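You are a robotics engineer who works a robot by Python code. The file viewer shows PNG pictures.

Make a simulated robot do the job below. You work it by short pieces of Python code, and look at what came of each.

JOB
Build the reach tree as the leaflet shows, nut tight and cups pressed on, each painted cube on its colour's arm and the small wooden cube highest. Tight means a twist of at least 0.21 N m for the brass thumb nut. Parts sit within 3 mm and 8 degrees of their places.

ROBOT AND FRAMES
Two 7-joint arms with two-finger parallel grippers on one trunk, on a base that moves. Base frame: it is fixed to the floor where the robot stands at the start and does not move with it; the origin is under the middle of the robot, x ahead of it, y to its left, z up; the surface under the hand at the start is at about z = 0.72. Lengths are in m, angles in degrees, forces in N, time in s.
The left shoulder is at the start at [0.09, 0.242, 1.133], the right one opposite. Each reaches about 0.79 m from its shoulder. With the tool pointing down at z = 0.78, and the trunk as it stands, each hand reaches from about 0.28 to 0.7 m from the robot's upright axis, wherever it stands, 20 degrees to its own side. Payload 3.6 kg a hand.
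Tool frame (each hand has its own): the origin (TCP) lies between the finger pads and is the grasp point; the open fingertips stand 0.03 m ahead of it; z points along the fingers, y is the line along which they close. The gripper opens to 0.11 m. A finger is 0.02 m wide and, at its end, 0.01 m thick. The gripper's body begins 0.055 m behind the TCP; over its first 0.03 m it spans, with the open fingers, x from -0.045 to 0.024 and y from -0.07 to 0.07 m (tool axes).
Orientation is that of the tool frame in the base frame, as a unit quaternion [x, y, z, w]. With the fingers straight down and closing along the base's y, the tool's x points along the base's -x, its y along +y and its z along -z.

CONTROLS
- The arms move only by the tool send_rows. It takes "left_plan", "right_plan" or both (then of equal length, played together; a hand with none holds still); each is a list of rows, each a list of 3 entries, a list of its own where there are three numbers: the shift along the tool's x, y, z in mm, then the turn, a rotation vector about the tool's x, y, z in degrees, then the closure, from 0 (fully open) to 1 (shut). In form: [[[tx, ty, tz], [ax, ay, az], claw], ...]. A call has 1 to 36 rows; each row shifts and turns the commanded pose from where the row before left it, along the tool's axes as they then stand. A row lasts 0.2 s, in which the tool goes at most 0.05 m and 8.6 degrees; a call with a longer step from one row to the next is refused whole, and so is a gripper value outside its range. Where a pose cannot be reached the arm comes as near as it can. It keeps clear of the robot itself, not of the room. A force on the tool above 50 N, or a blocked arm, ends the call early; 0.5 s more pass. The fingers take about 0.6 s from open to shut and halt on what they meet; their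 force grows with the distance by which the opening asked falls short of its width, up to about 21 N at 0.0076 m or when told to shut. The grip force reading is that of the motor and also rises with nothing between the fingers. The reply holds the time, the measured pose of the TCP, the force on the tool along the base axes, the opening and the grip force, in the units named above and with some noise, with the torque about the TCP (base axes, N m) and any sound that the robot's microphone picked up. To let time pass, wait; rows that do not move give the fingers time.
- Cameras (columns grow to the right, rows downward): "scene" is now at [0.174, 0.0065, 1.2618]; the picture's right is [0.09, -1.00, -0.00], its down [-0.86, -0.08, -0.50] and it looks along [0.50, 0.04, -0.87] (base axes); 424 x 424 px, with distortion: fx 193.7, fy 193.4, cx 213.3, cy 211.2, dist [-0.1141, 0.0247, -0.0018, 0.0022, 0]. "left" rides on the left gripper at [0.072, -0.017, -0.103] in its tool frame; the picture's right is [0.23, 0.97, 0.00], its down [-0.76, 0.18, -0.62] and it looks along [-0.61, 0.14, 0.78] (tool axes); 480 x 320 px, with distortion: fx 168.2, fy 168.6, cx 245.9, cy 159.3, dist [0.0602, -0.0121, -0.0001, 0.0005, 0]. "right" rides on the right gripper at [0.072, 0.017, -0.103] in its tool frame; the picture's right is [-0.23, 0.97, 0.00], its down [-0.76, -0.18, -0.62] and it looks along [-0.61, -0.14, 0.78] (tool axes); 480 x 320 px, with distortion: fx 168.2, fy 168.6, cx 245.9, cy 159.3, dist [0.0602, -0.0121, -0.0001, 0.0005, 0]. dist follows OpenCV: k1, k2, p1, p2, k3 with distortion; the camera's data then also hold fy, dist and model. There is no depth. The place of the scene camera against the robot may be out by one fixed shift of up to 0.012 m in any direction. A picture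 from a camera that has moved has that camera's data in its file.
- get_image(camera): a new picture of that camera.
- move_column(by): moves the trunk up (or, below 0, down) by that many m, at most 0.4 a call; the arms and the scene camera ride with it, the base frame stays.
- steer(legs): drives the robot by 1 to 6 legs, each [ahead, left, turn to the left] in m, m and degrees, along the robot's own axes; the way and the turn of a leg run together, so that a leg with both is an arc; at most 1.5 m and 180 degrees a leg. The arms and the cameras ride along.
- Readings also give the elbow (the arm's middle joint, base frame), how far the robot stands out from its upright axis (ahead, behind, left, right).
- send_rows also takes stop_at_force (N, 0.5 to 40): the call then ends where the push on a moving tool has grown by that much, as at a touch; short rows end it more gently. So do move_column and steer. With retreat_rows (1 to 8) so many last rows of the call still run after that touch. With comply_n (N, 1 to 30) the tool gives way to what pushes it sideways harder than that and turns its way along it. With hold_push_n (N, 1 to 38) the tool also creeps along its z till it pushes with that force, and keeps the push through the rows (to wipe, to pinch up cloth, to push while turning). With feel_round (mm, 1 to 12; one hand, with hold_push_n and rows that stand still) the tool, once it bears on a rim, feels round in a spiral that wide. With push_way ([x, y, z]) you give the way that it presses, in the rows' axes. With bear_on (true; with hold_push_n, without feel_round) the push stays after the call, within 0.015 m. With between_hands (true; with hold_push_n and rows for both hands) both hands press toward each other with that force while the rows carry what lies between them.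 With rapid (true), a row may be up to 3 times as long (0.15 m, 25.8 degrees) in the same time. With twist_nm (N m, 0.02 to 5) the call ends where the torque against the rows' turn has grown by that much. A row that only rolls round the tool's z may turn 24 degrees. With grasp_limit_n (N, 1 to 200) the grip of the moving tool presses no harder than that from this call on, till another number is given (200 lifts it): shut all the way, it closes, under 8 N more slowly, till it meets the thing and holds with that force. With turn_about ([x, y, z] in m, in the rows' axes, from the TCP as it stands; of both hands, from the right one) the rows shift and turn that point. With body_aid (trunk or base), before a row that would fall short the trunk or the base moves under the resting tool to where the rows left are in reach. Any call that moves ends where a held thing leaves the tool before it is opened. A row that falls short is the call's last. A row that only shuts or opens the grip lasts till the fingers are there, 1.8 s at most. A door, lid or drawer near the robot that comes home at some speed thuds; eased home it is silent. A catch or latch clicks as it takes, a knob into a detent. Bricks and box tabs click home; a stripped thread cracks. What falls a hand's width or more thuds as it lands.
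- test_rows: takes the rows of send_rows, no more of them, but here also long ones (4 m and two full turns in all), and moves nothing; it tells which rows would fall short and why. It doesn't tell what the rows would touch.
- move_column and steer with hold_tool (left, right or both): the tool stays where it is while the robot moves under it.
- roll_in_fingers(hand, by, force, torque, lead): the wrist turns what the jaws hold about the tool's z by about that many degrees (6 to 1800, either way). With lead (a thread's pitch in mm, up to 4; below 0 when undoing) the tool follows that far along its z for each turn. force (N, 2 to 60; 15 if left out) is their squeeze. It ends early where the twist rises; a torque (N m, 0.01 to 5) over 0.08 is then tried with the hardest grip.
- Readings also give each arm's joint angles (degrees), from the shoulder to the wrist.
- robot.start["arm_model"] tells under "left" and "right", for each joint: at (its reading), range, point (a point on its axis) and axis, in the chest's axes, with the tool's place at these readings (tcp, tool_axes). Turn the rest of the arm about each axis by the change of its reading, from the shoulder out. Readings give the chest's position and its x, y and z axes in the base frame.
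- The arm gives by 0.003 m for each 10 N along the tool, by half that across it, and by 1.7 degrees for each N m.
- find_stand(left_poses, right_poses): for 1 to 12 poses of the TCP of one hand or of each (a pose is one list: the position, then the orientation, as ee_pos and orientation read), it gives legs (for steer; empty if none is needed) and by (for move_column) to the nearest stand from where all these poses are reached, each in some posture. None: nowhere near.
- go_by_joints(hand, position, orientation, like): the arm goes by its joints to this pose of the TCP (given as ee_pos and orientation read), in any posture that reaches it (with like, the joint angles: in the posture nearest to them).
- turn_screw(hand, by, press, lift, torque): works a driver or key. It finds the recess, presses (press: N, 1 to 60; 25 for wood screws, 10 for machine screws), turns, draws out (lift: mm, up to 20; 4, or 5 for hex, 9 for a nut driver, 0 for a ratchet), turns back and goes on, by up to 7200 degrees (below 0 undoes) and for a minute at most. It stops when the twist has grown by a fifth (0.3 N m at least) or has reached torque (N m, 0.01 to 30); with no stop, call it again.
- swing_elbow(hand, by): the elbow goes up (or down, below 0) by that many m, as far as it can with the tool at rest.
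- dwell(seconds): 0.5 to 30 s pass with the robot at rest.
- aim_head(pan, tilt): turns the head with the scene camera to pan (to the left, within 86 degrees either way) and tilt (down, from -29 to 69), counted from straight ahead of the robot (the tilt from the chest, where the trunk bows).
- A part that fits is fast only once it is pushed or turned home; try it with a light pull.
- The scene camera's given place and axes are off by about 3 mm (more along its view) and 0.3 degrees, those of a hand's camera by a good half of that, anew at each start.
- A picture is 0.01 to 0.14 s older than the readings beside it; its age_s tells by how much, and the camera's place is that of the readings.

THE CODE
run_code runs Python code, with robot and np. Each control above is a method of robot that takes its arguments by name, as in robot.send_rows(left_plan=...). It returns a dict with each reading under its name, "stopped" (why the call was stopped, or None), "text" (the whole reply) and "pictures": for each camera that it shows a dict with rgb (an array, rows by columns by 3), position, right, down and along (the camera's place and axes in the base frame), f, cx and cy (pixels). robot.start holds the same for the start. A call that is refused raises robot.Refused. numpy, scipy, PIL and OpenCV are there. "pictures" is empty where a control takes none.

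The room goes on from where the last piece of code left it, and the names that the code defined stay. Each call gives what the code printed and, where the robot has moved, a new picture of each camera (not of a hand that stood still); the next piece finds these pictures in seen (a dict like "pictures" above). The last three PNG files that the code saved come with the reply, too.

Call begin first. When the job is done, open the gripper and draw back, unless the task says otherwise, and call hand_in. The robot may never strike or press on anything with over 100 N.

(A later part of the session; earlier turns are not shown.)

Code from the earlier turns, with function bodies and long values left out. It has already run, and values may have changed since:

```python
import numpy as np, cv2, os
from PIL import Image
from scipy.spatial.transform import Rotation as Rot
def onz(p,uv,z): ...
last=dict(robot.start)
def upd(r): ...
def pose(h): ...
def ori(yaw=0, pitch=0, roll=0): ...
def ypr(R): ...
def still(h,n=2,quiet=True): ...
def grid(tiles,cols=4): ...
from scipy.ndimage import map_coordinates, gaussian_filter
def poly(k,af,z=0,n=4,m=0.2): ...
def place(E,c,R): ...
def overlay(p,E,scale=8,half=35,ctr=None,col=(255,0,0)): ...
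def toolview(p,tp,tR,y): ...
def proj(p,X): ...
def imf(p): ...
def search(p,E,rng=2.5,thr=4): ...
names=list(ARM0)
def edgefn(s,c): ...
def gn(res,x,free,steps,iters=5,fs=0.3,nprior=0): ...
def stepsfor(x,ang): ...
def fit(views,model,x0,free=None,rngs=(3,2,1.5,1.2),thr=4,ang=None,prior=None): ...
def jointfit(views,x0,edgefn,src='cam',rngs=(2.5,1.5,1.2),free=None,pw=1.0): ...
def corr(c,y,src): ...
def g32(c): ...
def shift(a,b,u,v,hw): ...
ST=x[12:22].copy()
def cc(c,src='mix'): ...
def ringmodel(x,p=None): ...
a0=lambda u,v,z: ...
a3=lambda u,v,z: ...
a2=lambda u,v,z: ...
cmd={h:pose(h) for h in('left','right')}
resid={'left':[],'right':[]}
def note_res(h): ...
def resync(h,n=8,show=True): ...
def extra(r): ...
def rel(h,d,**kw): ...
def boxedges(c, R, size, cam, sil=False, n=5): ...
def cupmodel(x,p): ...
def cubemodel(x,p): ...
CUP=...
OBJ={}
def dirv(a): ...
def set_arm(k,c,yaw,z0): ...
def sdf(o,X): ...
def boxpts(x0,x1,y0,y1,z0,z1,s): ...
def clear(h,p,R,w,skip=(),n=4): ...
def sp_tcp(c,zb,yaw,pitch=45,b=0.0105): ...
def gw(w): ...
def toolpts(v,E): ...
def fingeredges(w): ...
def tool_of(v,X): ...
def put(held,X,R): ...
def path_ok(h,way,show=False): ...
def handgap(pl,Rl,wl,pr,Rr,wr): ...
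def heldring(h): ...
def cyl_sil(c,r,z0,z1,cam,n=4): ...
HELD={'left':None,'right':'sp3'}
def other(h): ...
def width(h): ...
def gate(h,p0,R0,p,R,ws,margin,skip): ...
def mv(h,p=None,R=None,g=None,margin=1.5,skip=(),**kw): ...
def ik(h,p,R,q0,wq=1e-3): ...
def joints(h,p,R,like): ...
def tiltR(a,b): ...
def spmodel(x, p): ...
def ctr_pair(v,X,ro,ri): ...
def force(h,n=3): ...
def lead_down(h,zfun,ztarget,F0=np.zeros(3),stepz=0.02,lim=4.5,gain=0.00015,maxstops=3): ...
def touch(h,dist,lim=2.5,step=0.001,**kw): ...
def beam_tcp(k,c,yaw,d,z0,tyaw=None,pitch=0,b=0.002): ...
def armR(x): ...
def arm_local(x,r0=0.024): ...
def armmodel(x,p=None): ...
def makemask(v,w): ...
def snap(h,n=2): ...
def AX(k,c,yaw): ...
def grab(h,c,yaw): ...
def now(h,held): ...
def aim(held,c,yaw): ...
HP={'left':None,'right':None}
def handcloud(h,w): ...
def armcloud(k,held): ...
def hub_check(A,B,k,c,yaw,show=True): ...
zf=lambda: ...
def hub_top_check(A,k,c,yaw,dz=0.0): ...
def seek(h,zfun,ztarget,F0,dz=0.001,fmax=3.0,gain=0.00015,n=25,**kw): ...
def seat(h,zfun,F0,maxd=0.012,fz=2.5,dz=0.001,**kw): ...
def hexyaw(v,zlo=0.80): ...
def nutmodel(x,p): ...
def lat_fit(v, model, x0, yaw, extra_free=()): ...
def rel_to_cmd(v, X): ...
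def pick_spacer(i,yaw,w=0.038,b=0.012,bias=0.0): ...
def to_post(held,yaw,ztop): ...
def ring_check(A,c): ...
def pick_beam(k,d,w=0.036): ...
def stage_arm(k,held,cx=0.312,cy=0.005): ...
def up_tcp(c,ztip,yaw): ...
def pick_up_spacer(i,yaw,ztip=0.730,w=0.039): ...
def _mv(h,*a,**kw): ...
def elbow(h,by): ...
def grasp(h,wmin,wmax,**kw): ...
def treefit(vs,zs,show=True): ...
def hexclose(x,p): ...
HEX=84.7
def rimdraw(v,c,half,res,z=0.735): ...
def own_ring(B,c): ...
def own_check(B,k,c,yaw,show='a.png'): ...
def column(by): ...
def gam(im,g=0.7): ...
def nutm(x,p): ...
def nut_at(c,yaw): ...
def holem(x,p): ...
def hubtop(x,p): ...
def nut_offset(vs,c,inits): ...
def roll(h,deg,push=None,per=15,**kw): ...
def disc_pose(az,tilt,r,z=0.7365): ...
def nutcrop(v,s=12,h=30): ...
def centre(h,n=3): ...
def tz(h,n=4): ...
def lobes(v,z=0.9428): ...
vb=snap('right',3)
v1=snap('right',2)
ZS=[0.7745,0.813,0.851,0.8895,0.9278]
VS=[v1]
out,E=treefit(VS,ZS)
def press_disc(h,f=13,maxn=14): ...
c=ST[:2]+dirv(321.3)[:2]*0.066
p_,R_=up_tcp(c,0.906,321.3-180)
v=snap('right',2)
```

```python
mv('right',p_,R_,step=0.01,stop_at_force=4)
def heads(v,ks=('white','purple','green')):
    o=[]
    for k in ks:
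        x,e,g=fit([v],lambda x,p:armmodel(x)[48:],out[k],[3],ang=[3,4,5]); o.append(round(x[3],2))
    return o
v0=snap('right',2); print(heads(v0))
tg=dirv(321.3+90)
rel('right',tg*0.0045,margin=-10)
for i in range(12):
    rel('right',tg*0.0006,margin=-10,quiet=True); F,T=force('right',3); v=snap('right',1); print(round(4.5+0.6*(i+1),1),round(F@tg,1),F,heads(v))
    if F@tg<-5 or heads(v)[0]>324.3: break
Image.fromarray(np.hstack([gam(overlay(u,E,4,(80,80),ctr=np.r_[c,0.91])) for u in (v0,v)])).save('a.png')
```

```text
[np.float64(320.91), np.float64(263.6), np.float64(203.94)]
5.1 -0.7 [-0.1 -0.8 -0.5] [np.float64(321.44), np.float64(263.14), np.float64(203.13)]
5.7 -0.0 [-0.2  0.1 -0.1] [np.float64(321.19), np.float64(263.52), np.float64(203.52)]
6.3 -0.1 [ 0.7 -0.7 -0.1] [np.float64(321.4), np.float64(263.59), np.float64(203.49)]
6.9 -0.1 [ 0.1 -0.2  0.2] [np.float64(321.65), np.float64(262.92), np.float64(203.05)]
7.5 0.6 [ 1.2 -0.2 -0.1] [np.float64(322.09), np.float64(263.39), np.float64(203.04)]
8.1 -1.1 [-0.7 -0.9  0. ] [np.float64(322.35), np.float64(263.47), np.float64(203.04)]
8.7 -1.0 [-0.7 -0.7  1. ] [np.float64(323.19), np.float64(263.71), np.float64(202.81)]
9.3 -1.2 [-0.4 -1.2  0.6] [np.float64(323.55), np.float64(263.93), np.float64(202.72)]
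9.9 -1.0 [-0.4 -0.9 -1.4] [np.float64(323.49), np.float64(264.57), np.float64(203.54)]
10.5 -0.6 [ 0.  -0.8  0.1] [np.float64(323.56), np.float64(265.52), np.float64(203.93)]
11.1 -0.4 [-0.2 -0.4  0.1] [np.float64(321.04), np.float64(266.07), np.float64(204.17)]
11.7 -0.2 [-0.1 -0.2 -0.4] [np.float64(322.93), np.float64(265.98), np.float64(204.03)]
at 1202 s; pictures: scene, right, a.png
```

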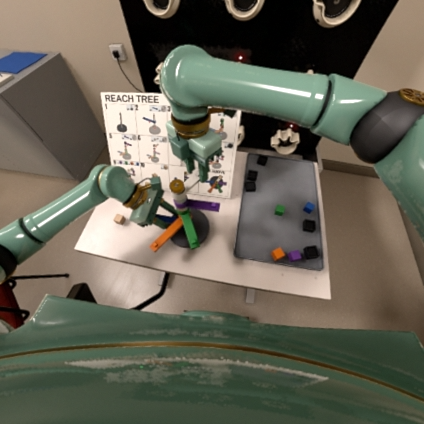

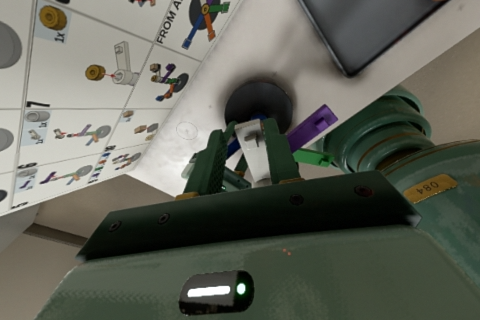

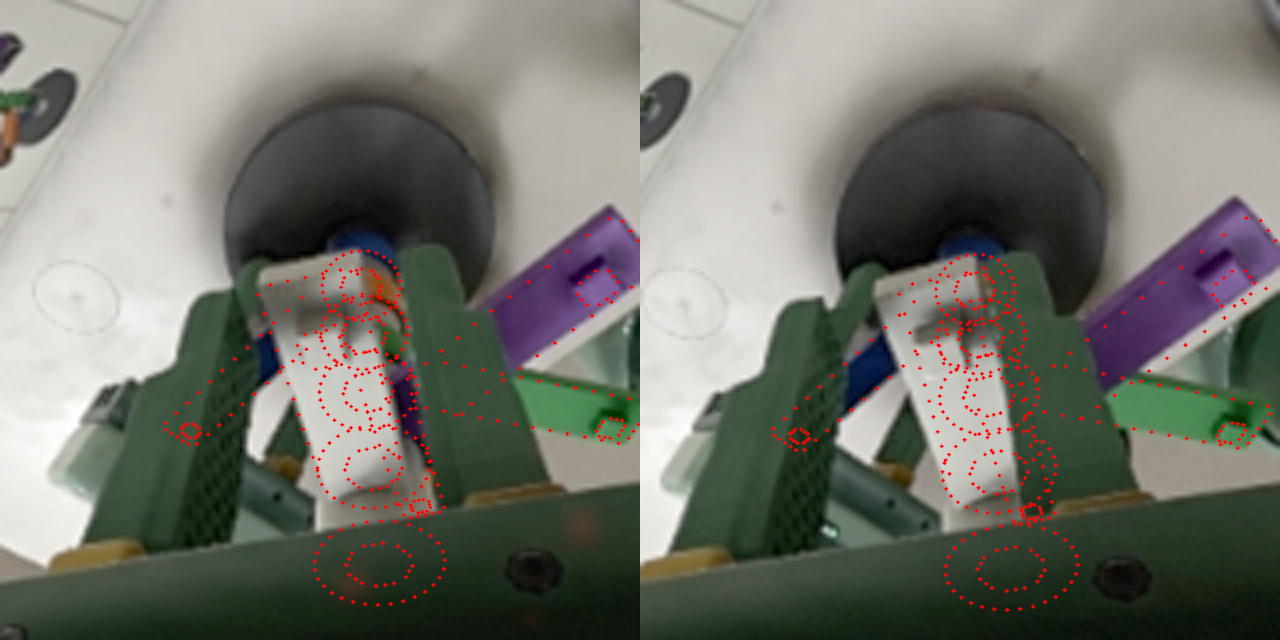

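```python
rel('right',-tg*0.004,margin=-10); rel('right',[0,0,0.07],margin=-10)
def survey(ys=(160,100,40),z=1.01):
    VS=[]
    for y in ys:
        mv('right',np.r_[ST[:2]+dirv(y)[:2]*0.01,z],ori(y,0),g=0.0); VS.append(snap('right',2))
    return VS
VS=survey()
def treefit2(VS,ks=names):
    E=[]
    for k in ks:
        best=None
        for d in (-2,0,2):
            x0=out[k].copy(); x0[3]+=d
            x,e,g=fit(VS,lambda x,p:armmodel(x)[48:],x0,[3,5],ang=[3,4,5])
            if best is None or e/g<best[1]/best[2]: best=(x,e,g)
        x,e,g=best; out[k]=x; E.append(armmodel(x)[48:]); print(k,'yaw',round(x[3],2),'off',round(x[3]-HEX-60*names.index(k),2),'sag',round(x[5],2),round(e,2),round(g,2),x[:3]+armR(x)@np.array([x[6],0,-x[9]]))
        set_arm(k,x[:2],x[3],x[2]-0.0205)
    return np.vstack(E)
E=treefit2(VS)
Image.fromarray(grid([gam(overlay(v,E,3,(110,80),ctr=np.r_[ST[:2],0.88])) for v in VS],2)).save('a.png')
```

```text
blue yaw 84.08 off -0.62 sag 0.45 0.28 0.53 [0.4258 0.2331 0.7677]
orange yaw 144.9 off 0.2 sag 0.29 0.21 0.91 [0.3229 0.1721 0.8066]
green yaw 204.35 off -0.35 sag 0.98 0.38 0.8 [0.3265 0.0697 0.8436]
purple yaw 265.81 off 1.11 sag 1.99 0.3 0.87 [0.4071 0.0293 0.8809]
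white yaw 325.25 off 0.55 sag 0.54 0.3 0.95 [0.4664 0.072  0.9193]
at 1210 s; pictures: scene, right, a.png
```

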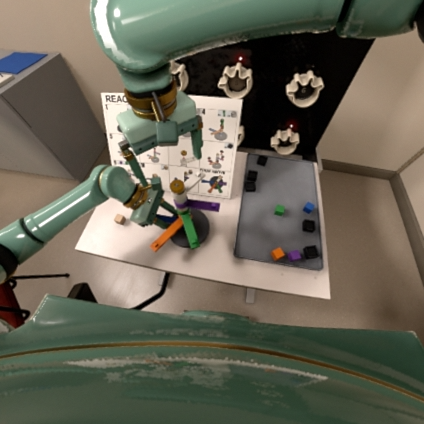

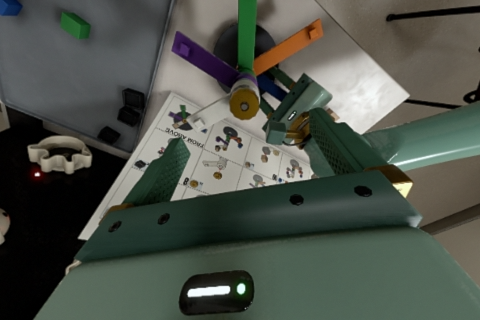

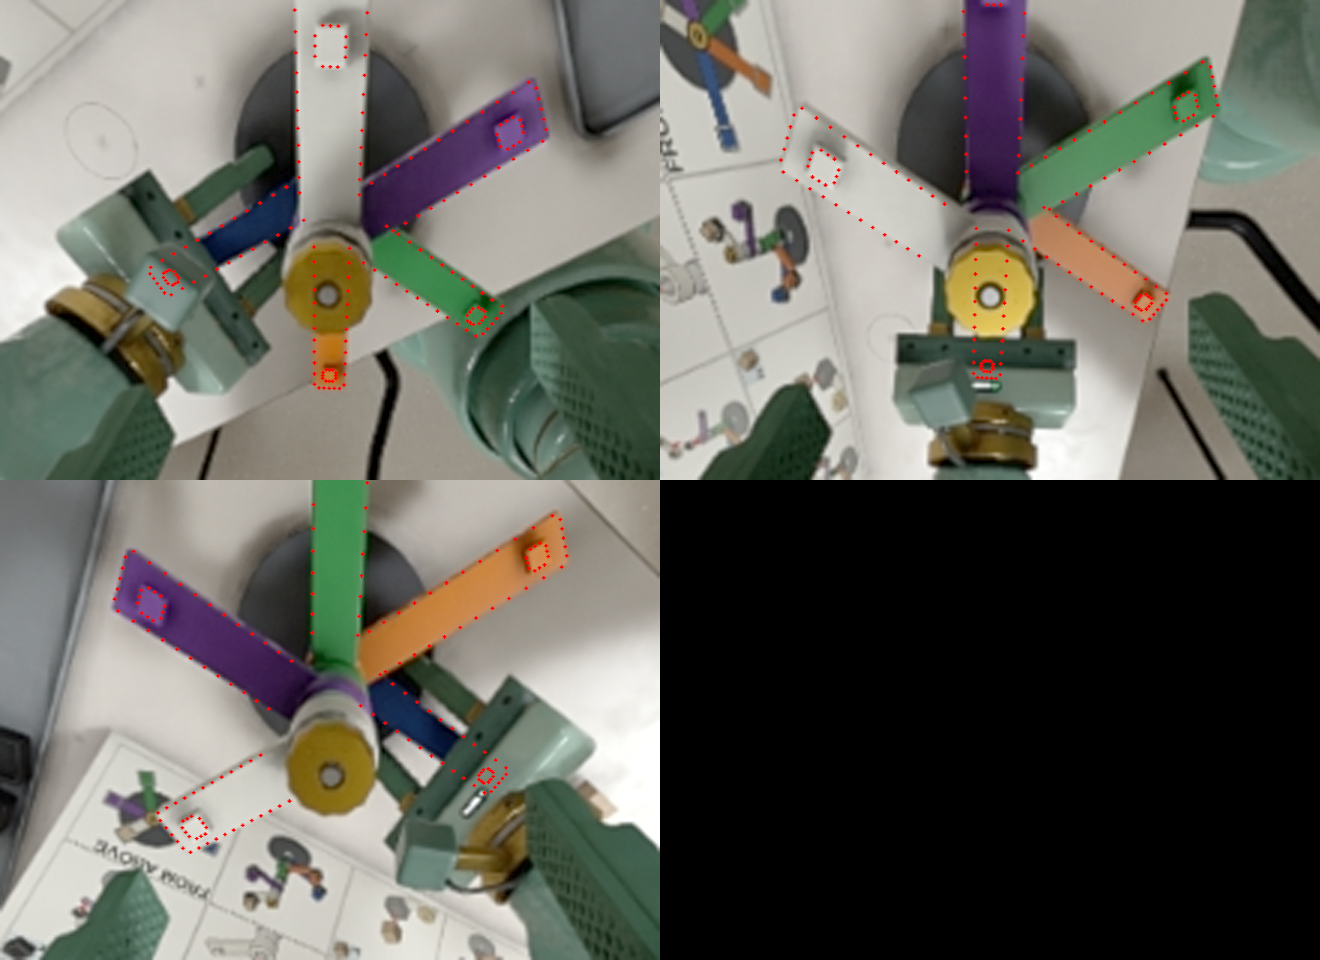

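```python
print(force('left',3))
mv('right',np.r_[0.4132,0.1084,0.985],ori(41,0),g=gw(0.044),skip=('nut',)); mv('right',np.r_[0.4132,0.1084,0.9625],skip=('nut','post'),step=0.01,stop_at_force=5)
va=snap('right',2)
mv('right',g=1.0,hold=2,margin=-10); print(tz('right',2),last['right_gripper_width'])
y0=ypr(pose('right')[1])[0]
for i in range(4):
    r=upd(robot.send_rows(right_plan=[[[0,0,0],[0,0,1.2],1.0]]*1)); print(round(y0-ypr(pose('right')[1])[0],1),last['right_ft_torque'],last['right_gripper_width'],r['t'])
    cmd['right']=(cmd['right'][0],cmd['right'][1]*Rot.from_rotvec([0,0,np.radians(1.2)]))
    if abs(last['right_ft_torque'][2])>0.3: break
mv('right',g=gw(0.044),hold=2,margin=-10)
Image.fromarray(np.hstack([lobes(vb),lobes(va),lobes(snap('right',2))])).resize((1500,500)).save('a.png')
rel('right',[0,0,0.05],margin=-10)
```

```text
(array([-0.2,  0.7, 12.9]), array([-0.12,  0.12,  0.04]))
right t 1211.4 p [0.4132 0.1047 0.9875] yaw/tilt [41.  -0.1 -0.2] F [-0.6, 0.0, 0.3] T [-0.02, 0.01, 0.01] w 0.0437 gf 0.1 stop None
   err [ 0.  -3.7  2.5] [-0.2 -0.1 -0. ]
[-3.95   4.85  -0.35   0.005  0.035  0.045] 0.0308
0.5 [-0.04, 0.01, 0.24] 0.0308 1215.7
1.8 [0.21, 0.04, 0.16] 0.0308 1216.2
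2.9 [0.11, 0.1, 0.33] 0.031 1216.6
at 1219 s; pictures: scene, right, a.png
```

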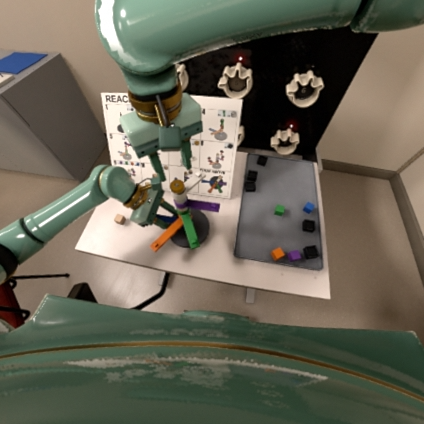

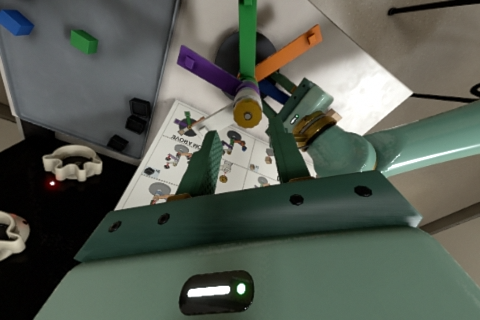

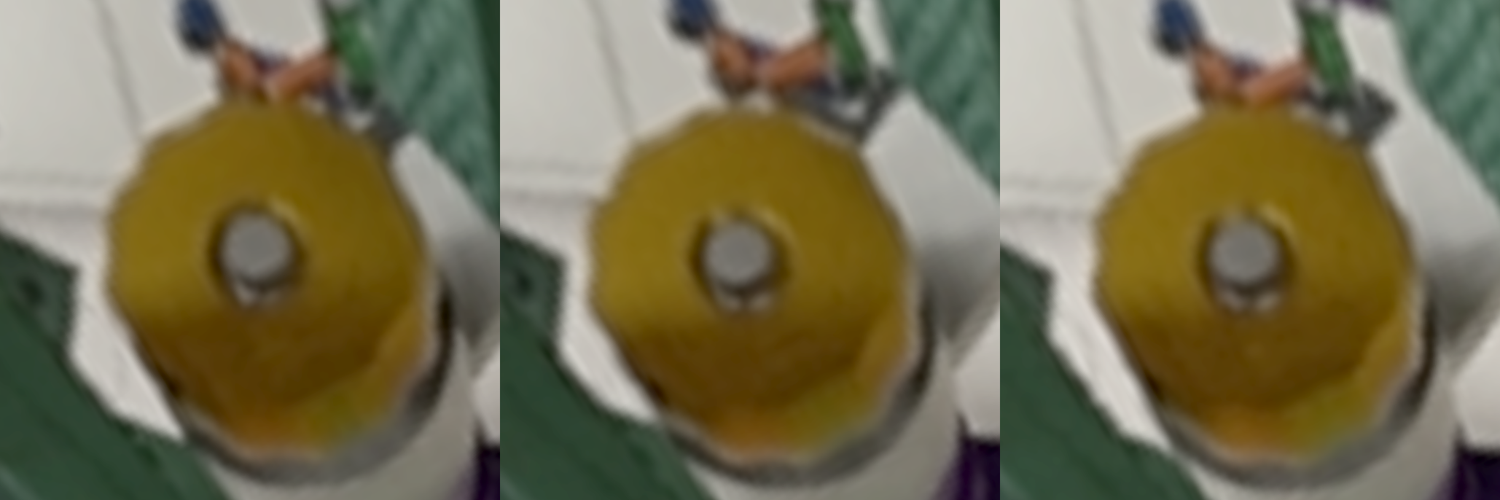

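```python
rel('left',[0,0,0.02],margin=-10,skip=('disc',),step=0.005); print(force('left',3))
resync('right')
print(last['right_joint angles'])
for y in (0,45,90,135,180):
    way=[(np.array([0.42,-0.1,1.01]),ori(y,0)),(np.array([0.40,-0.26,0.9]),ori(y,0)),(np.array([0.37,-0.26,0.76]),ori(y,0))]
    print(y,path_ok('right',way,True))
```

```text
(array([ 0.3, -0.3, -0.5]), array([-0.03,  0.02,  0.01]))
resync right 8 [ 0.3 -2.1  1.8] [-0.06  0.08  0.22]
[127.9, -7.5, -105.6, 85.9, 145.0, -88.9, 73.9]
0 True
45 True
90 True
135 True
180 True
at 1221 s; pictures: scene, left
```

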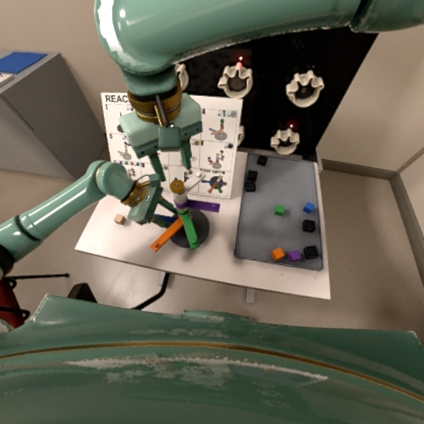

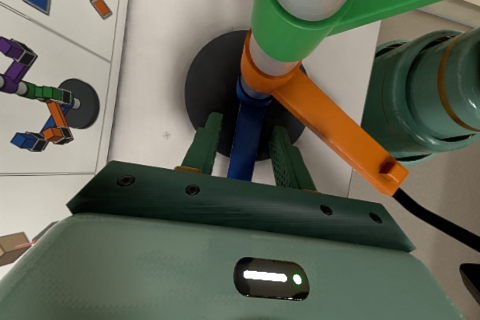

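```python
mv('right',[0.42,-0.1,1.01],ori(60,0),g=0.0)
mv('right',[0.42,-0.24,0.9],ori(90,0))
VC=[]
for y,c in ((90,[0.405,-0.265,0.80]),(10,[0.42,-0.265,0.80]),(170,[0.39,-0.265,0.80])):
    mv('right',c,ori(y,0)); VC.append(snap('right',3)); print(last['right_joint angles'],resid['right'][-1][:3]*1000)
T_=[]
for v in VC:
    for i in (3,4): T_.append(gam(overlay(v,np.array([[9,9,9,0,0,1.]]),7,34,ctr=np.r_[CUP[i][:2],0.735]),0.45))
Image.fromarray(grid([T_[i] for i in (0,2,4,1,3,5)],3)).save('a.png')
```

```text
[93.9, 59.5, -110.1, 121.0, 96.2, -82.6, -1.1] [0.8 0.4 0.2]
[95.6, 57.2, -111.7, 117.6, 97.4, -81.2, 77.0] [ 1.4 -1.2 -0.8]
[91.5, 61.2, -108.4, 123.9, 94.5, -83.7, -78.9] [ 0.6  0.3 -0.6]
at 1235 s; pictures: scene, right, a.png
```

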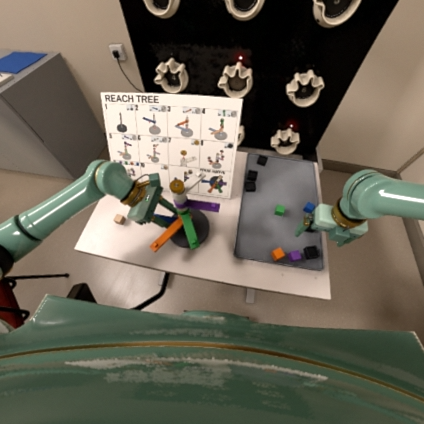

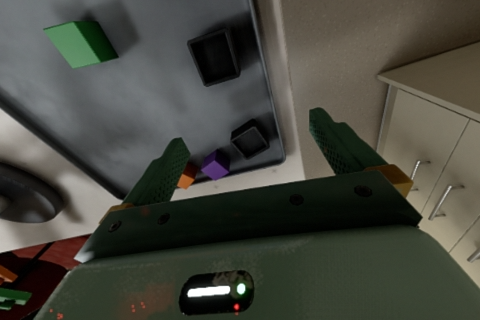

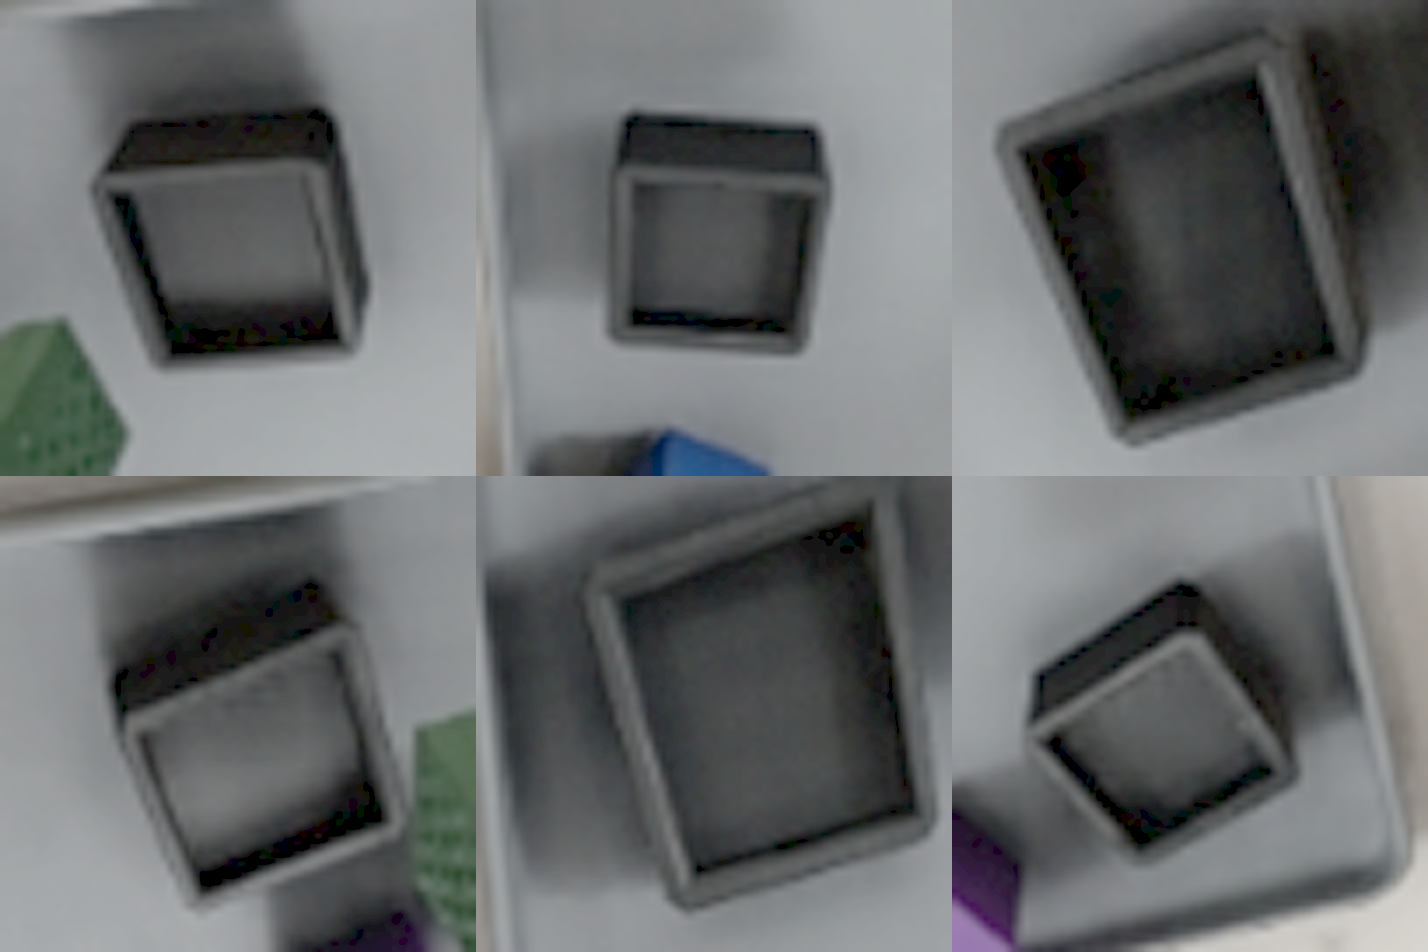

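```python
def cup2(x,p): return np.vstack([boxedges(x[:3],x[3],(x[4],x[4],x[5]),p['position'],False,6),place(poly(4,x[6],0,6,0.2),x[:3],x[3])])
def bright(v,g=0.5):
    q=dict(v); q['rgb']=gam(v['rgb'],g); return q
VCb=[bright(v) for v in VC]
T_=[]
for i in (3,4):
    x0=np.array([CUP[i][0],CUP[i][1],0.742,CUP[i][3],0.033,0.018,0.028])
    x,e,g=fit(VCb,lambda x,p:cupmodel(x,p),x0,[0,1,2,3,4,5],rngs=(4,3,2,1.5),ang=[3]); print(x,e,g)
    x,e,g=fit(VCb,cup2,x,range(7),rngs=(1.5,1.2,1.0),ang=[3]); print(np.round(x,4),e,g); CUP[i]=x
    for v in VCb: T_.append(overlay(v,cup2(x,v),7,34,ctr=np.r_[x[:2],0.735]))
Image.fromarray(grid(T_,3)).save('a.png')
```

```text
[  0.4473  -0.2644   0.7441 -11.6208   0.0319   0.019    0.028 ] 0.43686866407882885 0.49444444444444446
[  0.4476  -0.2638   0.7428 -10.3778   0.0324   0.0179   0.028 ] 0.3931042721611245 0.6388888888888888
[ 0.3626 -0.2621  0.7423 11.6872  0.035   0.0158  0.028 ] 0.25210651250848415 0.40555555555555556
[ 0.3627 -0.2619  0.7425 13.2623  0.0348  0.0167  0.0271] 0.29422198965684626 0.5902777777777778
at 1235 s; pictures: a.png
```

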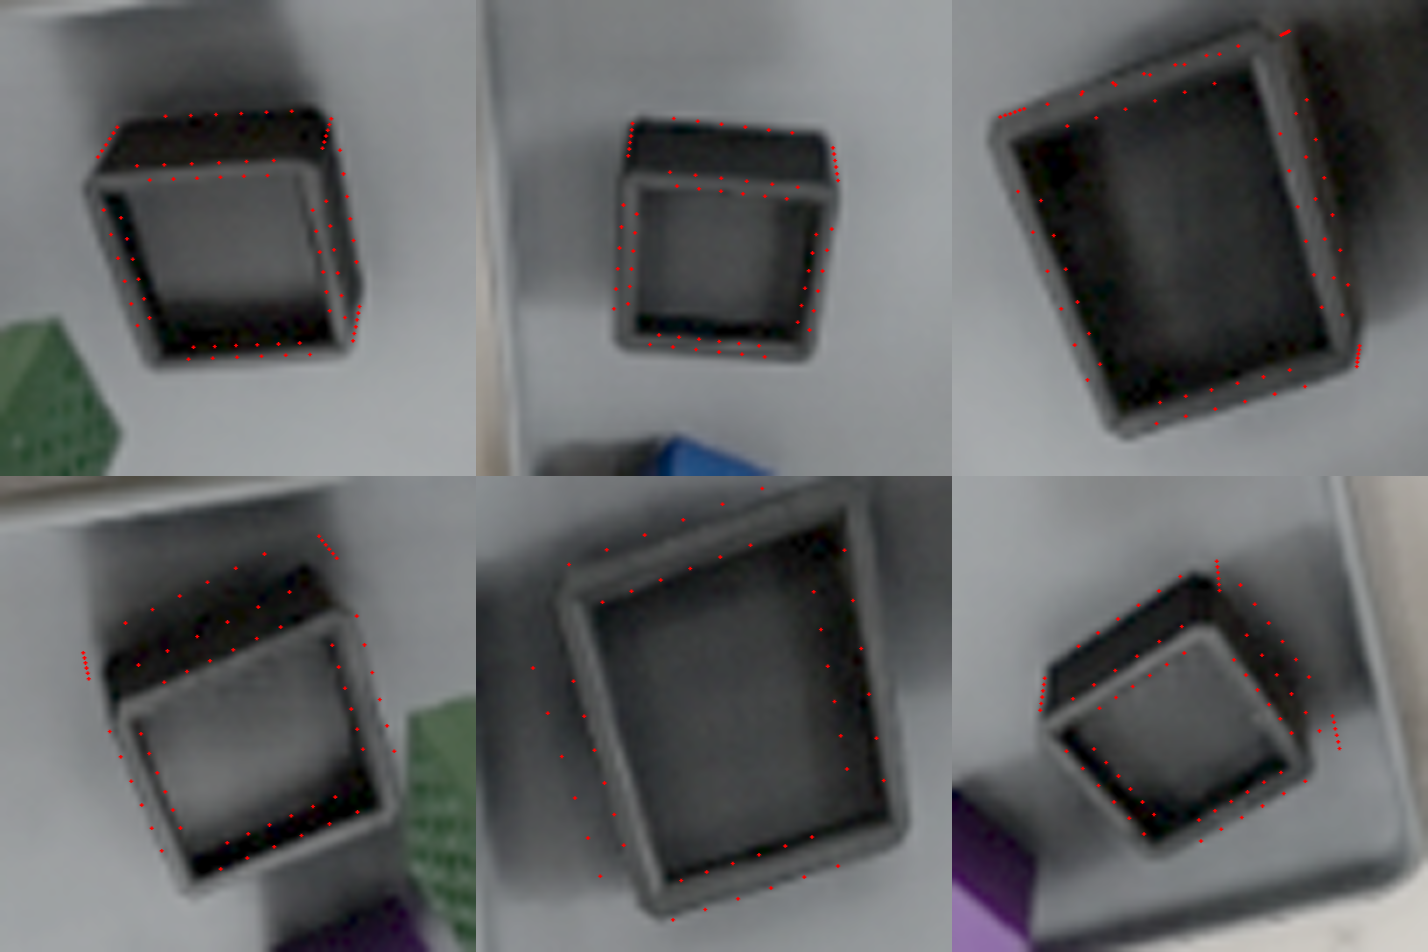

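```python
def escore(views,model,x):
    s=[]
    for v in views:
        q,n,g,gm=search(v,model(x,v),0.75,0); E_=model(x,v); vis=E_[:,2]<10
        s.append(np.sqrt(np.minimum(gm,40))[vis]*g[vis])
    return float(np.concatenate(s).mean())
def multifit(views,model,x0,free,starts,rngs=(2.5,1.5,1.2,1.0),ang=[3]):
    res=[]
    for d in starts:
        x=np.array(x0,float); x[:len(d)]+=d
        x,e,g=fit(views,model,x,free,rngs=rngs,ang=ang); res.append((escore(views,model,x),e,g,x))
    res.sort(key=lambda t:-t[0]); return res
ST9=[(dx,dy,0,0) for dx in(-0.002,0,0.002) for dy in(-0.002,0,0.002)]
T_=[]
for i in (3,4):
    x0=np.array([CUP[i][0],CUP[i][1],0.743,CUP[i][3],0.032,0.019,0.027])
    res=multifit(VCb,cup2,x0,[0,1,2,3],ST9); print([(round(r[0],2),np.round(r[3][:4],4)) for r in res[:3]])
    x,e,g=fit(VCb,cup2,res[0][3],range(7),rngs=(1.2,1.0,1.0),ang=[3]); print(np.round(x,4),e,g); CUP[i]=x
    for v in VCb: T_.append(overlay(v,cup2(x,v),7,34,ctr=np.r_[x[:2],0.735]))
Image.fromarray(grid(T_,3)).save('a.png')
```

```text
[(4.3, array([ 0.4474, -0.2641,  0.7429, -9.2653])), (4.11, array([ 0.4491, -0.2623,  0.7397, -7.7479])), (3.87, array([ 0.4482, -0.2643,  0.7416, -9.6159]))]
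[ 0.4472 -0.2641  0.7425 -8.4129  0.0318  0.0174  0.0265] 0.24430292181681523 0.6666666666666666
[(3.74, array([ 0.3638, -0.2616,  0.7434, 11.7344])), (3.71, array([ 0.362 , -0.2593,  0.7417, 13.915 ])), (3.38, array([ 0.3615, -0.2593,  0.7415, 10.1381]))]
[ 0.3638 -0.2615  0.7434 11.7926  0.0321  0.0171  0.0273] 0.2429764677966502 0.5659722222222222
at 1235 s; pictures: a.png
```

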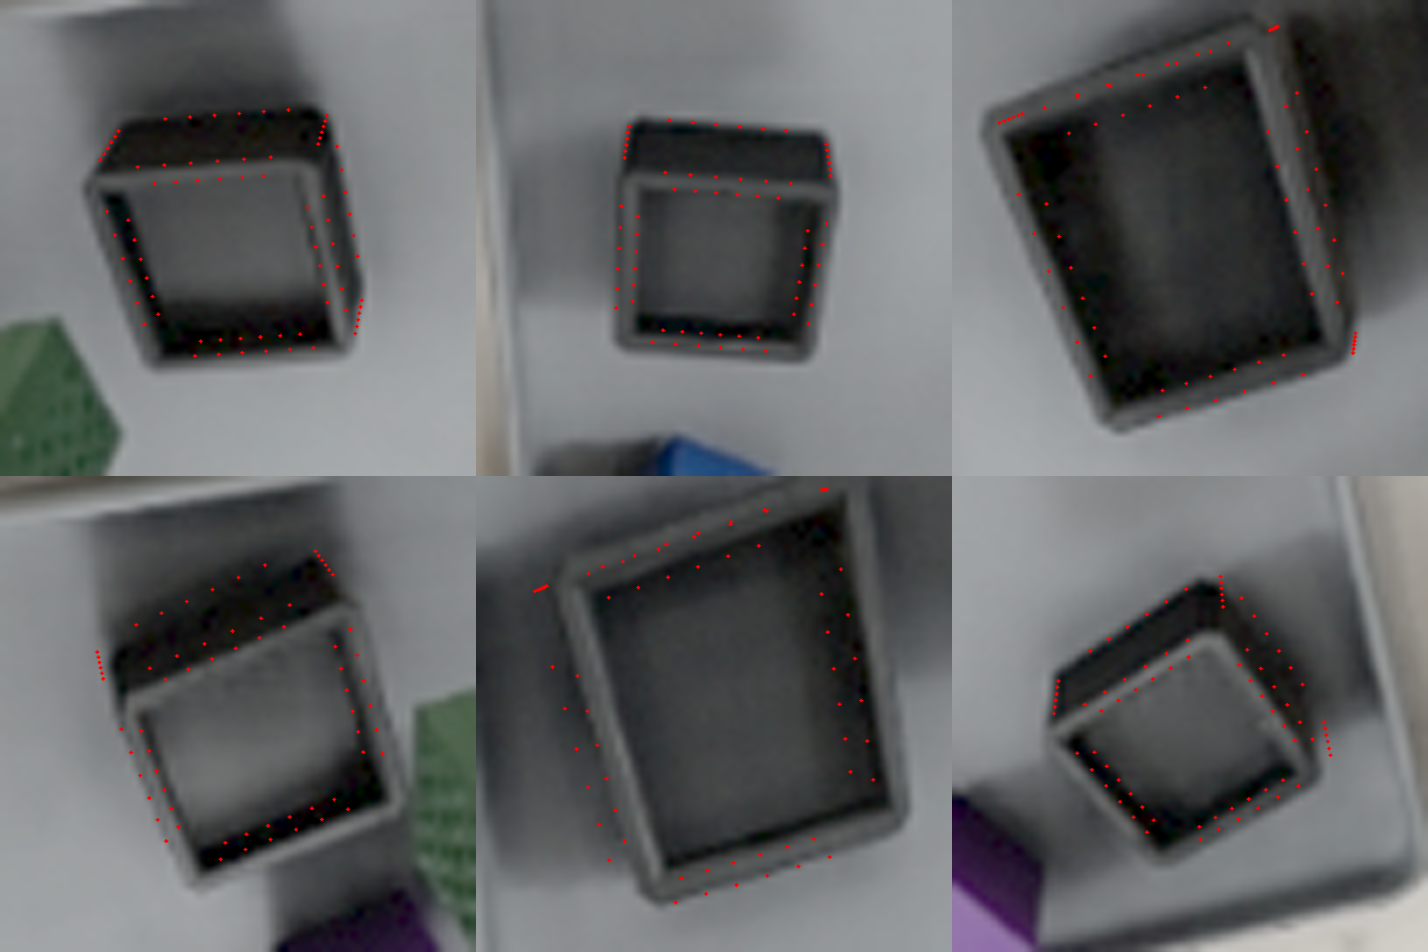

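```python
PK={3:[[(103,193),(305,180),(332,338),(162,352)],[(637,190),(820,200),(798,342),(636,335)],[(1003,135),(1247,57),(1322,343),(1115,405)]],
    4:[[(140,712),(333,628),(388,797),(200,872)],[(592,593),(843,497),(892,806),(668,868)],[(1060,738),(1205,648),(1295,765),(1160,842)]]}
for i in (3,4):
    for j,v in enumerate(VCb):
        c=np.round(proj(v,np.r_[CUP[i][:2],0.735])[0]); uv=(np.array(PK[i][j])-[476*j,476*(i-3)]+.5)/7-.5-34+c
        for z in (0.740,0.744):
            X=np.array([onz(v,u,z) for u in uv]).reshape(4,3); d=np.roll(X,-1,0)-X
            print(i,j,z,np.round(X.mean(0)[:2],4),np.round(np.linalg.norm(d,axis=1)*1000,1),np.round((np.degrees(np.arctan2(d[:,1],d[:,0]))+45)%90-45,1))
```

```text
3 0 0.74 [ 0.4492 -0.2619] [29.8 26.9 27.7 27.6] [ -8.9 -10.4  -7.5  -6.1]
3 0 0.744 [ 0.4476 -0.2638] [29.  26.2 27.  26.9] [ -8.9 -10.4  -7.5  -6.1]
3 1 0.74 [ 0.4495 -0.2634] [28.4 27.4 27.5 27.7] [-6.4 -7.6 -5.9 -5.8]
3 1 0.744 [ 0.447  -0.2633] [27.7 26.7 26.8 27. ] [-6.4 -7.6 -5.9 -5.8]
3 2 0.74 [ 0.4478 -0.2629] [28.6 28.1 27.6 28.6] [-9.1 -9.  -8.1 -7. ]
3 2 0.744 [ 0.4481 -0.2637] [27.9 27.4 26.9 27.9] [-9.1 -9.  -8.1 -7. ]
4 0 0.74 [ 0.3618 -0.257 ] [27.4 27.9 29.  28.3] [11.5 14.5 12.2 11.3]
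4 0 0.744 [ 0.3624 -0.259 ] [26.7 27.3 28.3 27.6] [11.5 14.5 12.2 11.3]
4 1 0.74 [ 0.3623 -0.2578] [27.7 28.4 27.7 27.2] [13.1 12.6 10.6 12.5]
4 1 0.744 [ 0.3618 -0.2578] [27.  27.7 27.  26.5] [13.1 12.6 10.6 12.5]
4 2 0.74 [ 0.3616 -0.2583] [28.1 26.3 27.3 26.6] [11.9 12.4 12.5 14.2]
4 2 0.744 [ 0.3641 -0.2592] [27.4 25.6 26.6 25.9] [11.9 12.4 12.5 14.2]
at 1235 s; pictures: none, as the robot has not moved
```

```python
from scipy.ndimage import gaussian_filter
def gradim(v):
    if 'G' not in v:
        im=v['rgb'].astype(float); v['G']=[(gaussian_filter(im[...,c],0.6,order=(0,1)),gaussian_filter(im[...,c],0.6,order=(1,0))) for c in range(3)]
    return v['G']
def gscore(v,E_):
    E_=E_[E_[:,2]<10]; uv=proj(v,E_[:,:3]); t=proj(v,E_[:,:3]+1e-4*E_[:,3:])-uv; t/=np.linalg.norm(t,axis=1,keepdims=True)+1e-12
    g=np.sqrt(sum((map_coordinates(gy,[uv[:,1],uv[:,0]],order=1)*t[:,0]-map_coordinates(gx,[uv[:,1],uv[:,0]],order=1)*t[:,1])**2 for gx,gy in gradim(v)))
    if v.get('mask') is not None:
        H,W=v['mask'].shape; g=g*v['mask'][np.clip(uv[:,1].round().astype(int),0,H-1),np.clip(uv[:,0].round().astype(int),0,W-1)]
    return np.sqrt(np.minimum(g,40)).mean()
def gridfit(views,model,x0,half=0.006,st=0.001,yaws=(-6,-3,0,3,6)):
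    best=[]
    for dy_ in yaws:
        x=np.array(x0,float); x[3]+=dy_; Es=[model(x,v) for v in views]
        for dx in np.arange(-half,half+1e-6,st):
            for dy in np.arange(-half,half+1e-6,st):
                o=np.array([dx,dy,0,0,0,0]); best.append((sum(gscore(v,E_+o) for v,E_ in zip(views,Es))/len(views),dx,dy,dy_))
    best.sort(reverse=True); x=np.array(x0,float); x[0]+=best[0][1]; x[1]+=best[0][2]; x[3]+=best[0][3]
    return x,best[0][0]
T_=[]
for i in (3,4):
    x0=np.array([CUP[i][0],CUP[i][1],0.7428,CUP[i][3],0.0325,0.0185,0.0273])
    x,s=gridfit(VCb,cup2,x0); print(np.round(x,4),s)
    x,e,g=fit(VCb,cup2,x,range(7),rngs=(1.2,1.0,1.0),ang=[3]); print(np.round(x,4),e,g); CUP[i]=x
    for v in VCb: T_.append(overlay(v,cup2(x,v),7,34,ctr=np.r_[x[:2],0.735]))
Image.fromarray(grid(T_,3)).save('a.png')
```

```text
[ 0.4482 -0.2631  0.7428 -8.4129  0.0325  0.0185  0.0273] 5.160971845263401
[ 0.448  -0.2634  0.7429 -8.6217  0.0329  0.0181  0.0284] 0.294486065204285 0.7083333333333334
[ 0.3628 -0.2585  0.7428 14.7926  0.0325  0.0185  0.0273] 4.523740905513776
[ 0.3628 -0.2583  0.7433 14.919   0.033   0.0161  0.0277] 0.2839342796960276 0.5694444444444444
at 1235 s; pictures: a.png
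```

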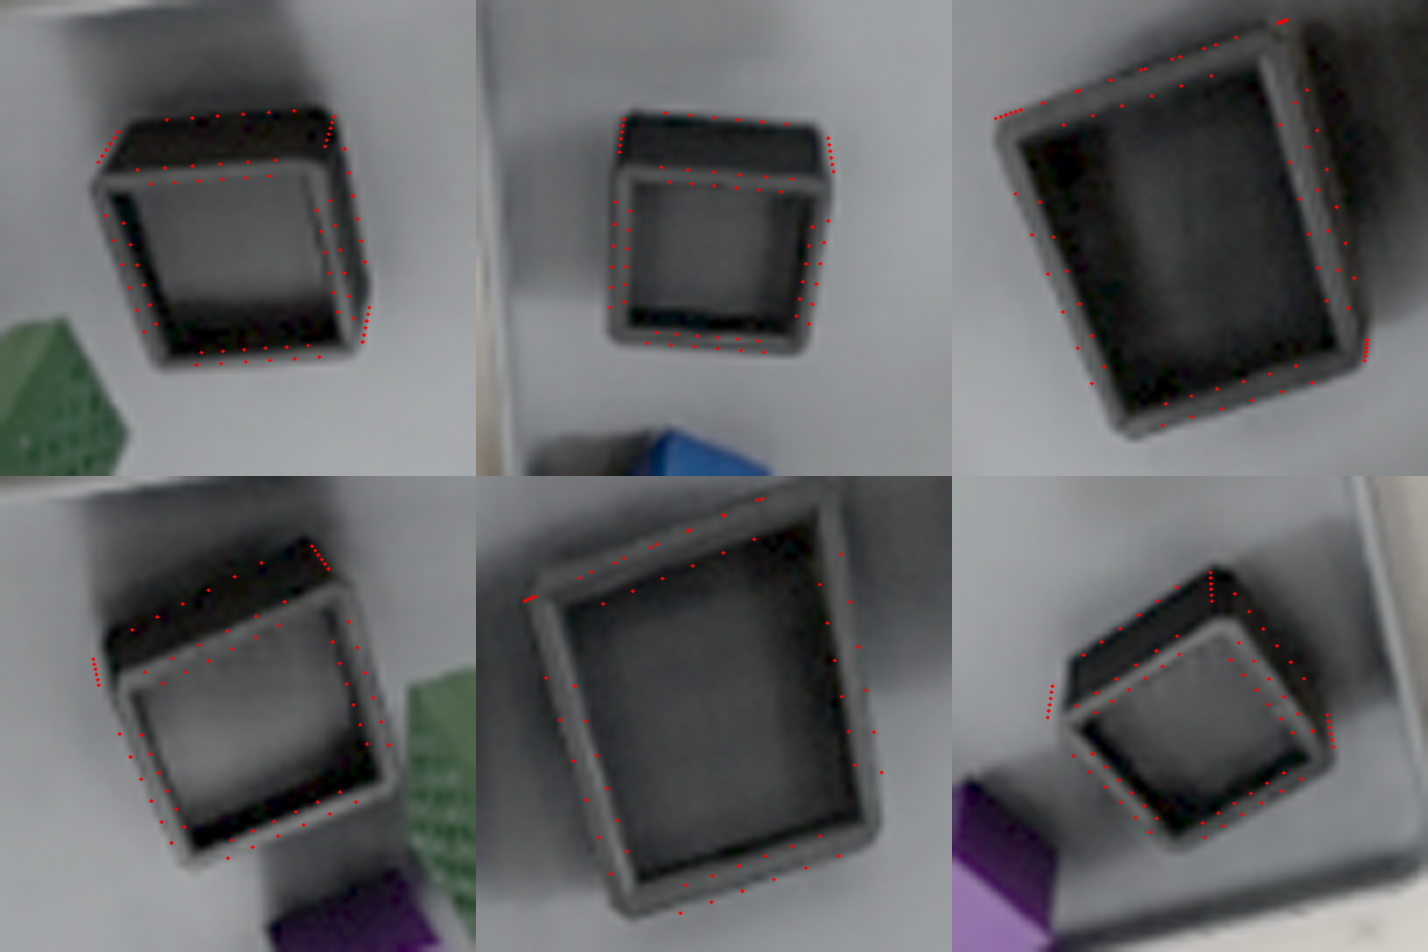

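```python
CUP[4][3]=12.5
def set_cup(i,x): OBJ[f'cup{i}']=[('b',np.array(x[:2]),x[3],0.0165,0.0165,x[2]-0.0187,x[2])]
for i in (3,4): set_cup(i,CUP[i])
def near(a,b,per=90): return a+per*np.round((b-a)/per)
CD=[0.0326,0.0185,0.0275]
def hover_cup(h,i,yaw,w=0.046,ztip=0.7275,dz=0.03):
    x=np.r_[CUP[i][:4],CD]; y=near(x[3],yaw); p,R=up_tcp(x,ztip,y)
    print('yaw',round(y,1),clear(h,p,R,w,(),4))
    mv(h,p+[0,0,dz],R,g=gw(w)); still(h,2); resync(h)
    v=bright(snap(h,3)); x1,s=gridfit([v],cup2,x,0.003,0.0005,(-3,-1.5,0,1.5,3)); x1,e,g=fit([v],cup2,x1,[0,1,3],rngs=(1.2,1,1),ang=[3])
    c=rel_to_cmd(v,x1); print(np.round(x1,4),round(s,2),round(e,2),round(g,2),'cmd frame',np.round(c,4))
    Image.fromarray(overlay(v,cup2(x1,v),8,(60,45),ctr=x1[:3])).save('a.png')
    return c,x1[3]
mv('right',[0.43,-0.265,0.81],ori(82,0))
CUP[3][2]=0.7428
c,yc=hover_cup('right',3,82)
```

```text
yaw 81.4 [(3.7, 'fing', 'floor'), (6.5, 'fing', 'cup3'), (6.6, 'fing', 'cube_blue'), (7.0, 'fing', 'table')]
resync right 8 [ 0.5 -0.1 -0.7] [0.04 0.14 0.15]
[ 0.4473 -0.2647  0.7428 -7.8671  0.0326  0.0185  0.0275] 5.78 0.21 0.69 cmd frame [ 0.4471 -0.2642  0.7428]
at 1240 s; pictures: scene, right, a.png
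```

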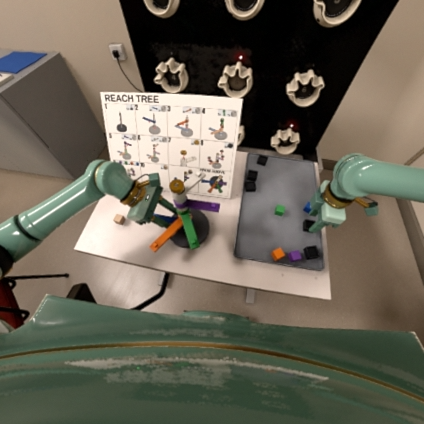

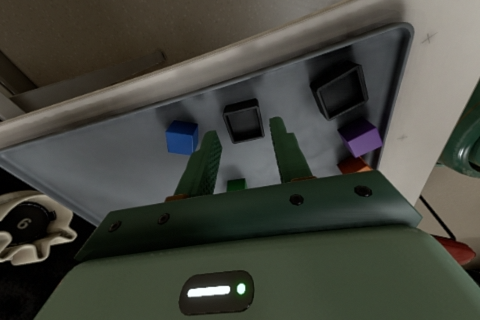

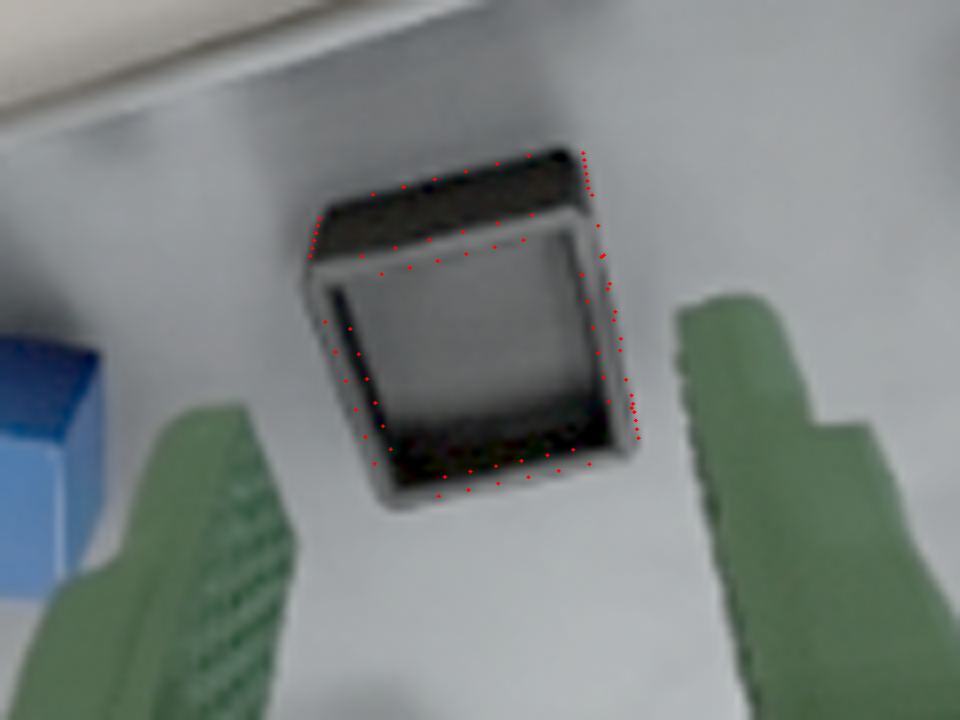

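```python
def take_cup(h,i,c,yc,ztip=0.7275,lift=0.04):
    y=near(yc,ypr(cmd[h][1])[0]); p,R=up_tcp(c,ztip,y)
    mv(h,np.r_[p[:2],cmd[h][0][2]],R); r=mv(h,p,R,step=0.006,stop_at_force=4)
    if r['stopped']: raise RuntimeError('touched')
    grasp(h,0.029,0.035,grasp_limit_n=200); print(force(h,3))
    HELD[h]=f'cup{i}'; HP[h]=boxpts(-0.0165,0.0165,-0.0165,0.0165,0.0148,0.0335,3)
    rel(h,[0,0,lift],margin=-10,step=0.02); print(last[h+'_gripper_width'])
take_cup('right',3,c,yc)
vh=bright(snap('right',4))
def cupT(x,v):
    # x in tool frame: centre of rim (tx,ty,tz), yaw, size,h,inner, tilt about y, tilt about x
    Rt=v['R0']*Rot.from_euler('xy',[x[8],x[7]],degrees=True)*Rot.from_euler('x',180,degrees=True)*Rot.from_euler('z',x[3],degrees=True); c=v['p0']+v['R0'].apply(x[:3])
    return np.vstack([boxedges(c,Rt,(x[4],x[4],x[5]),v['position'],False,8),place(poly(4,x[6],0,8,0.15),c,Rt)])
xt0=np.array([0,0,0.0147,0,0.0326,0.0185,0.028,0,0])
Image.fromarray(overlay(vh,cupT(xt0,vh),12,(45,40))).save('a.png')
```

```text
right t 1243.3 p [ 0.4489 -0.2634  0.7569] yaw/tilt [82.   0.1  0.1] F [0.7, -0.4, 0.5] T [0.01, 0.02, 0.02] w 0.0333 gf 20.3 stop None
   err [ 1.8  0.8 -0.6] [ 0.1  0.1 -0.2]
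(array([0.8, 0.8, 0.7]), array([0.01, 0.02, 0.01]))
0.0333
at 1246 s; pictures: scene, right, a.png
```

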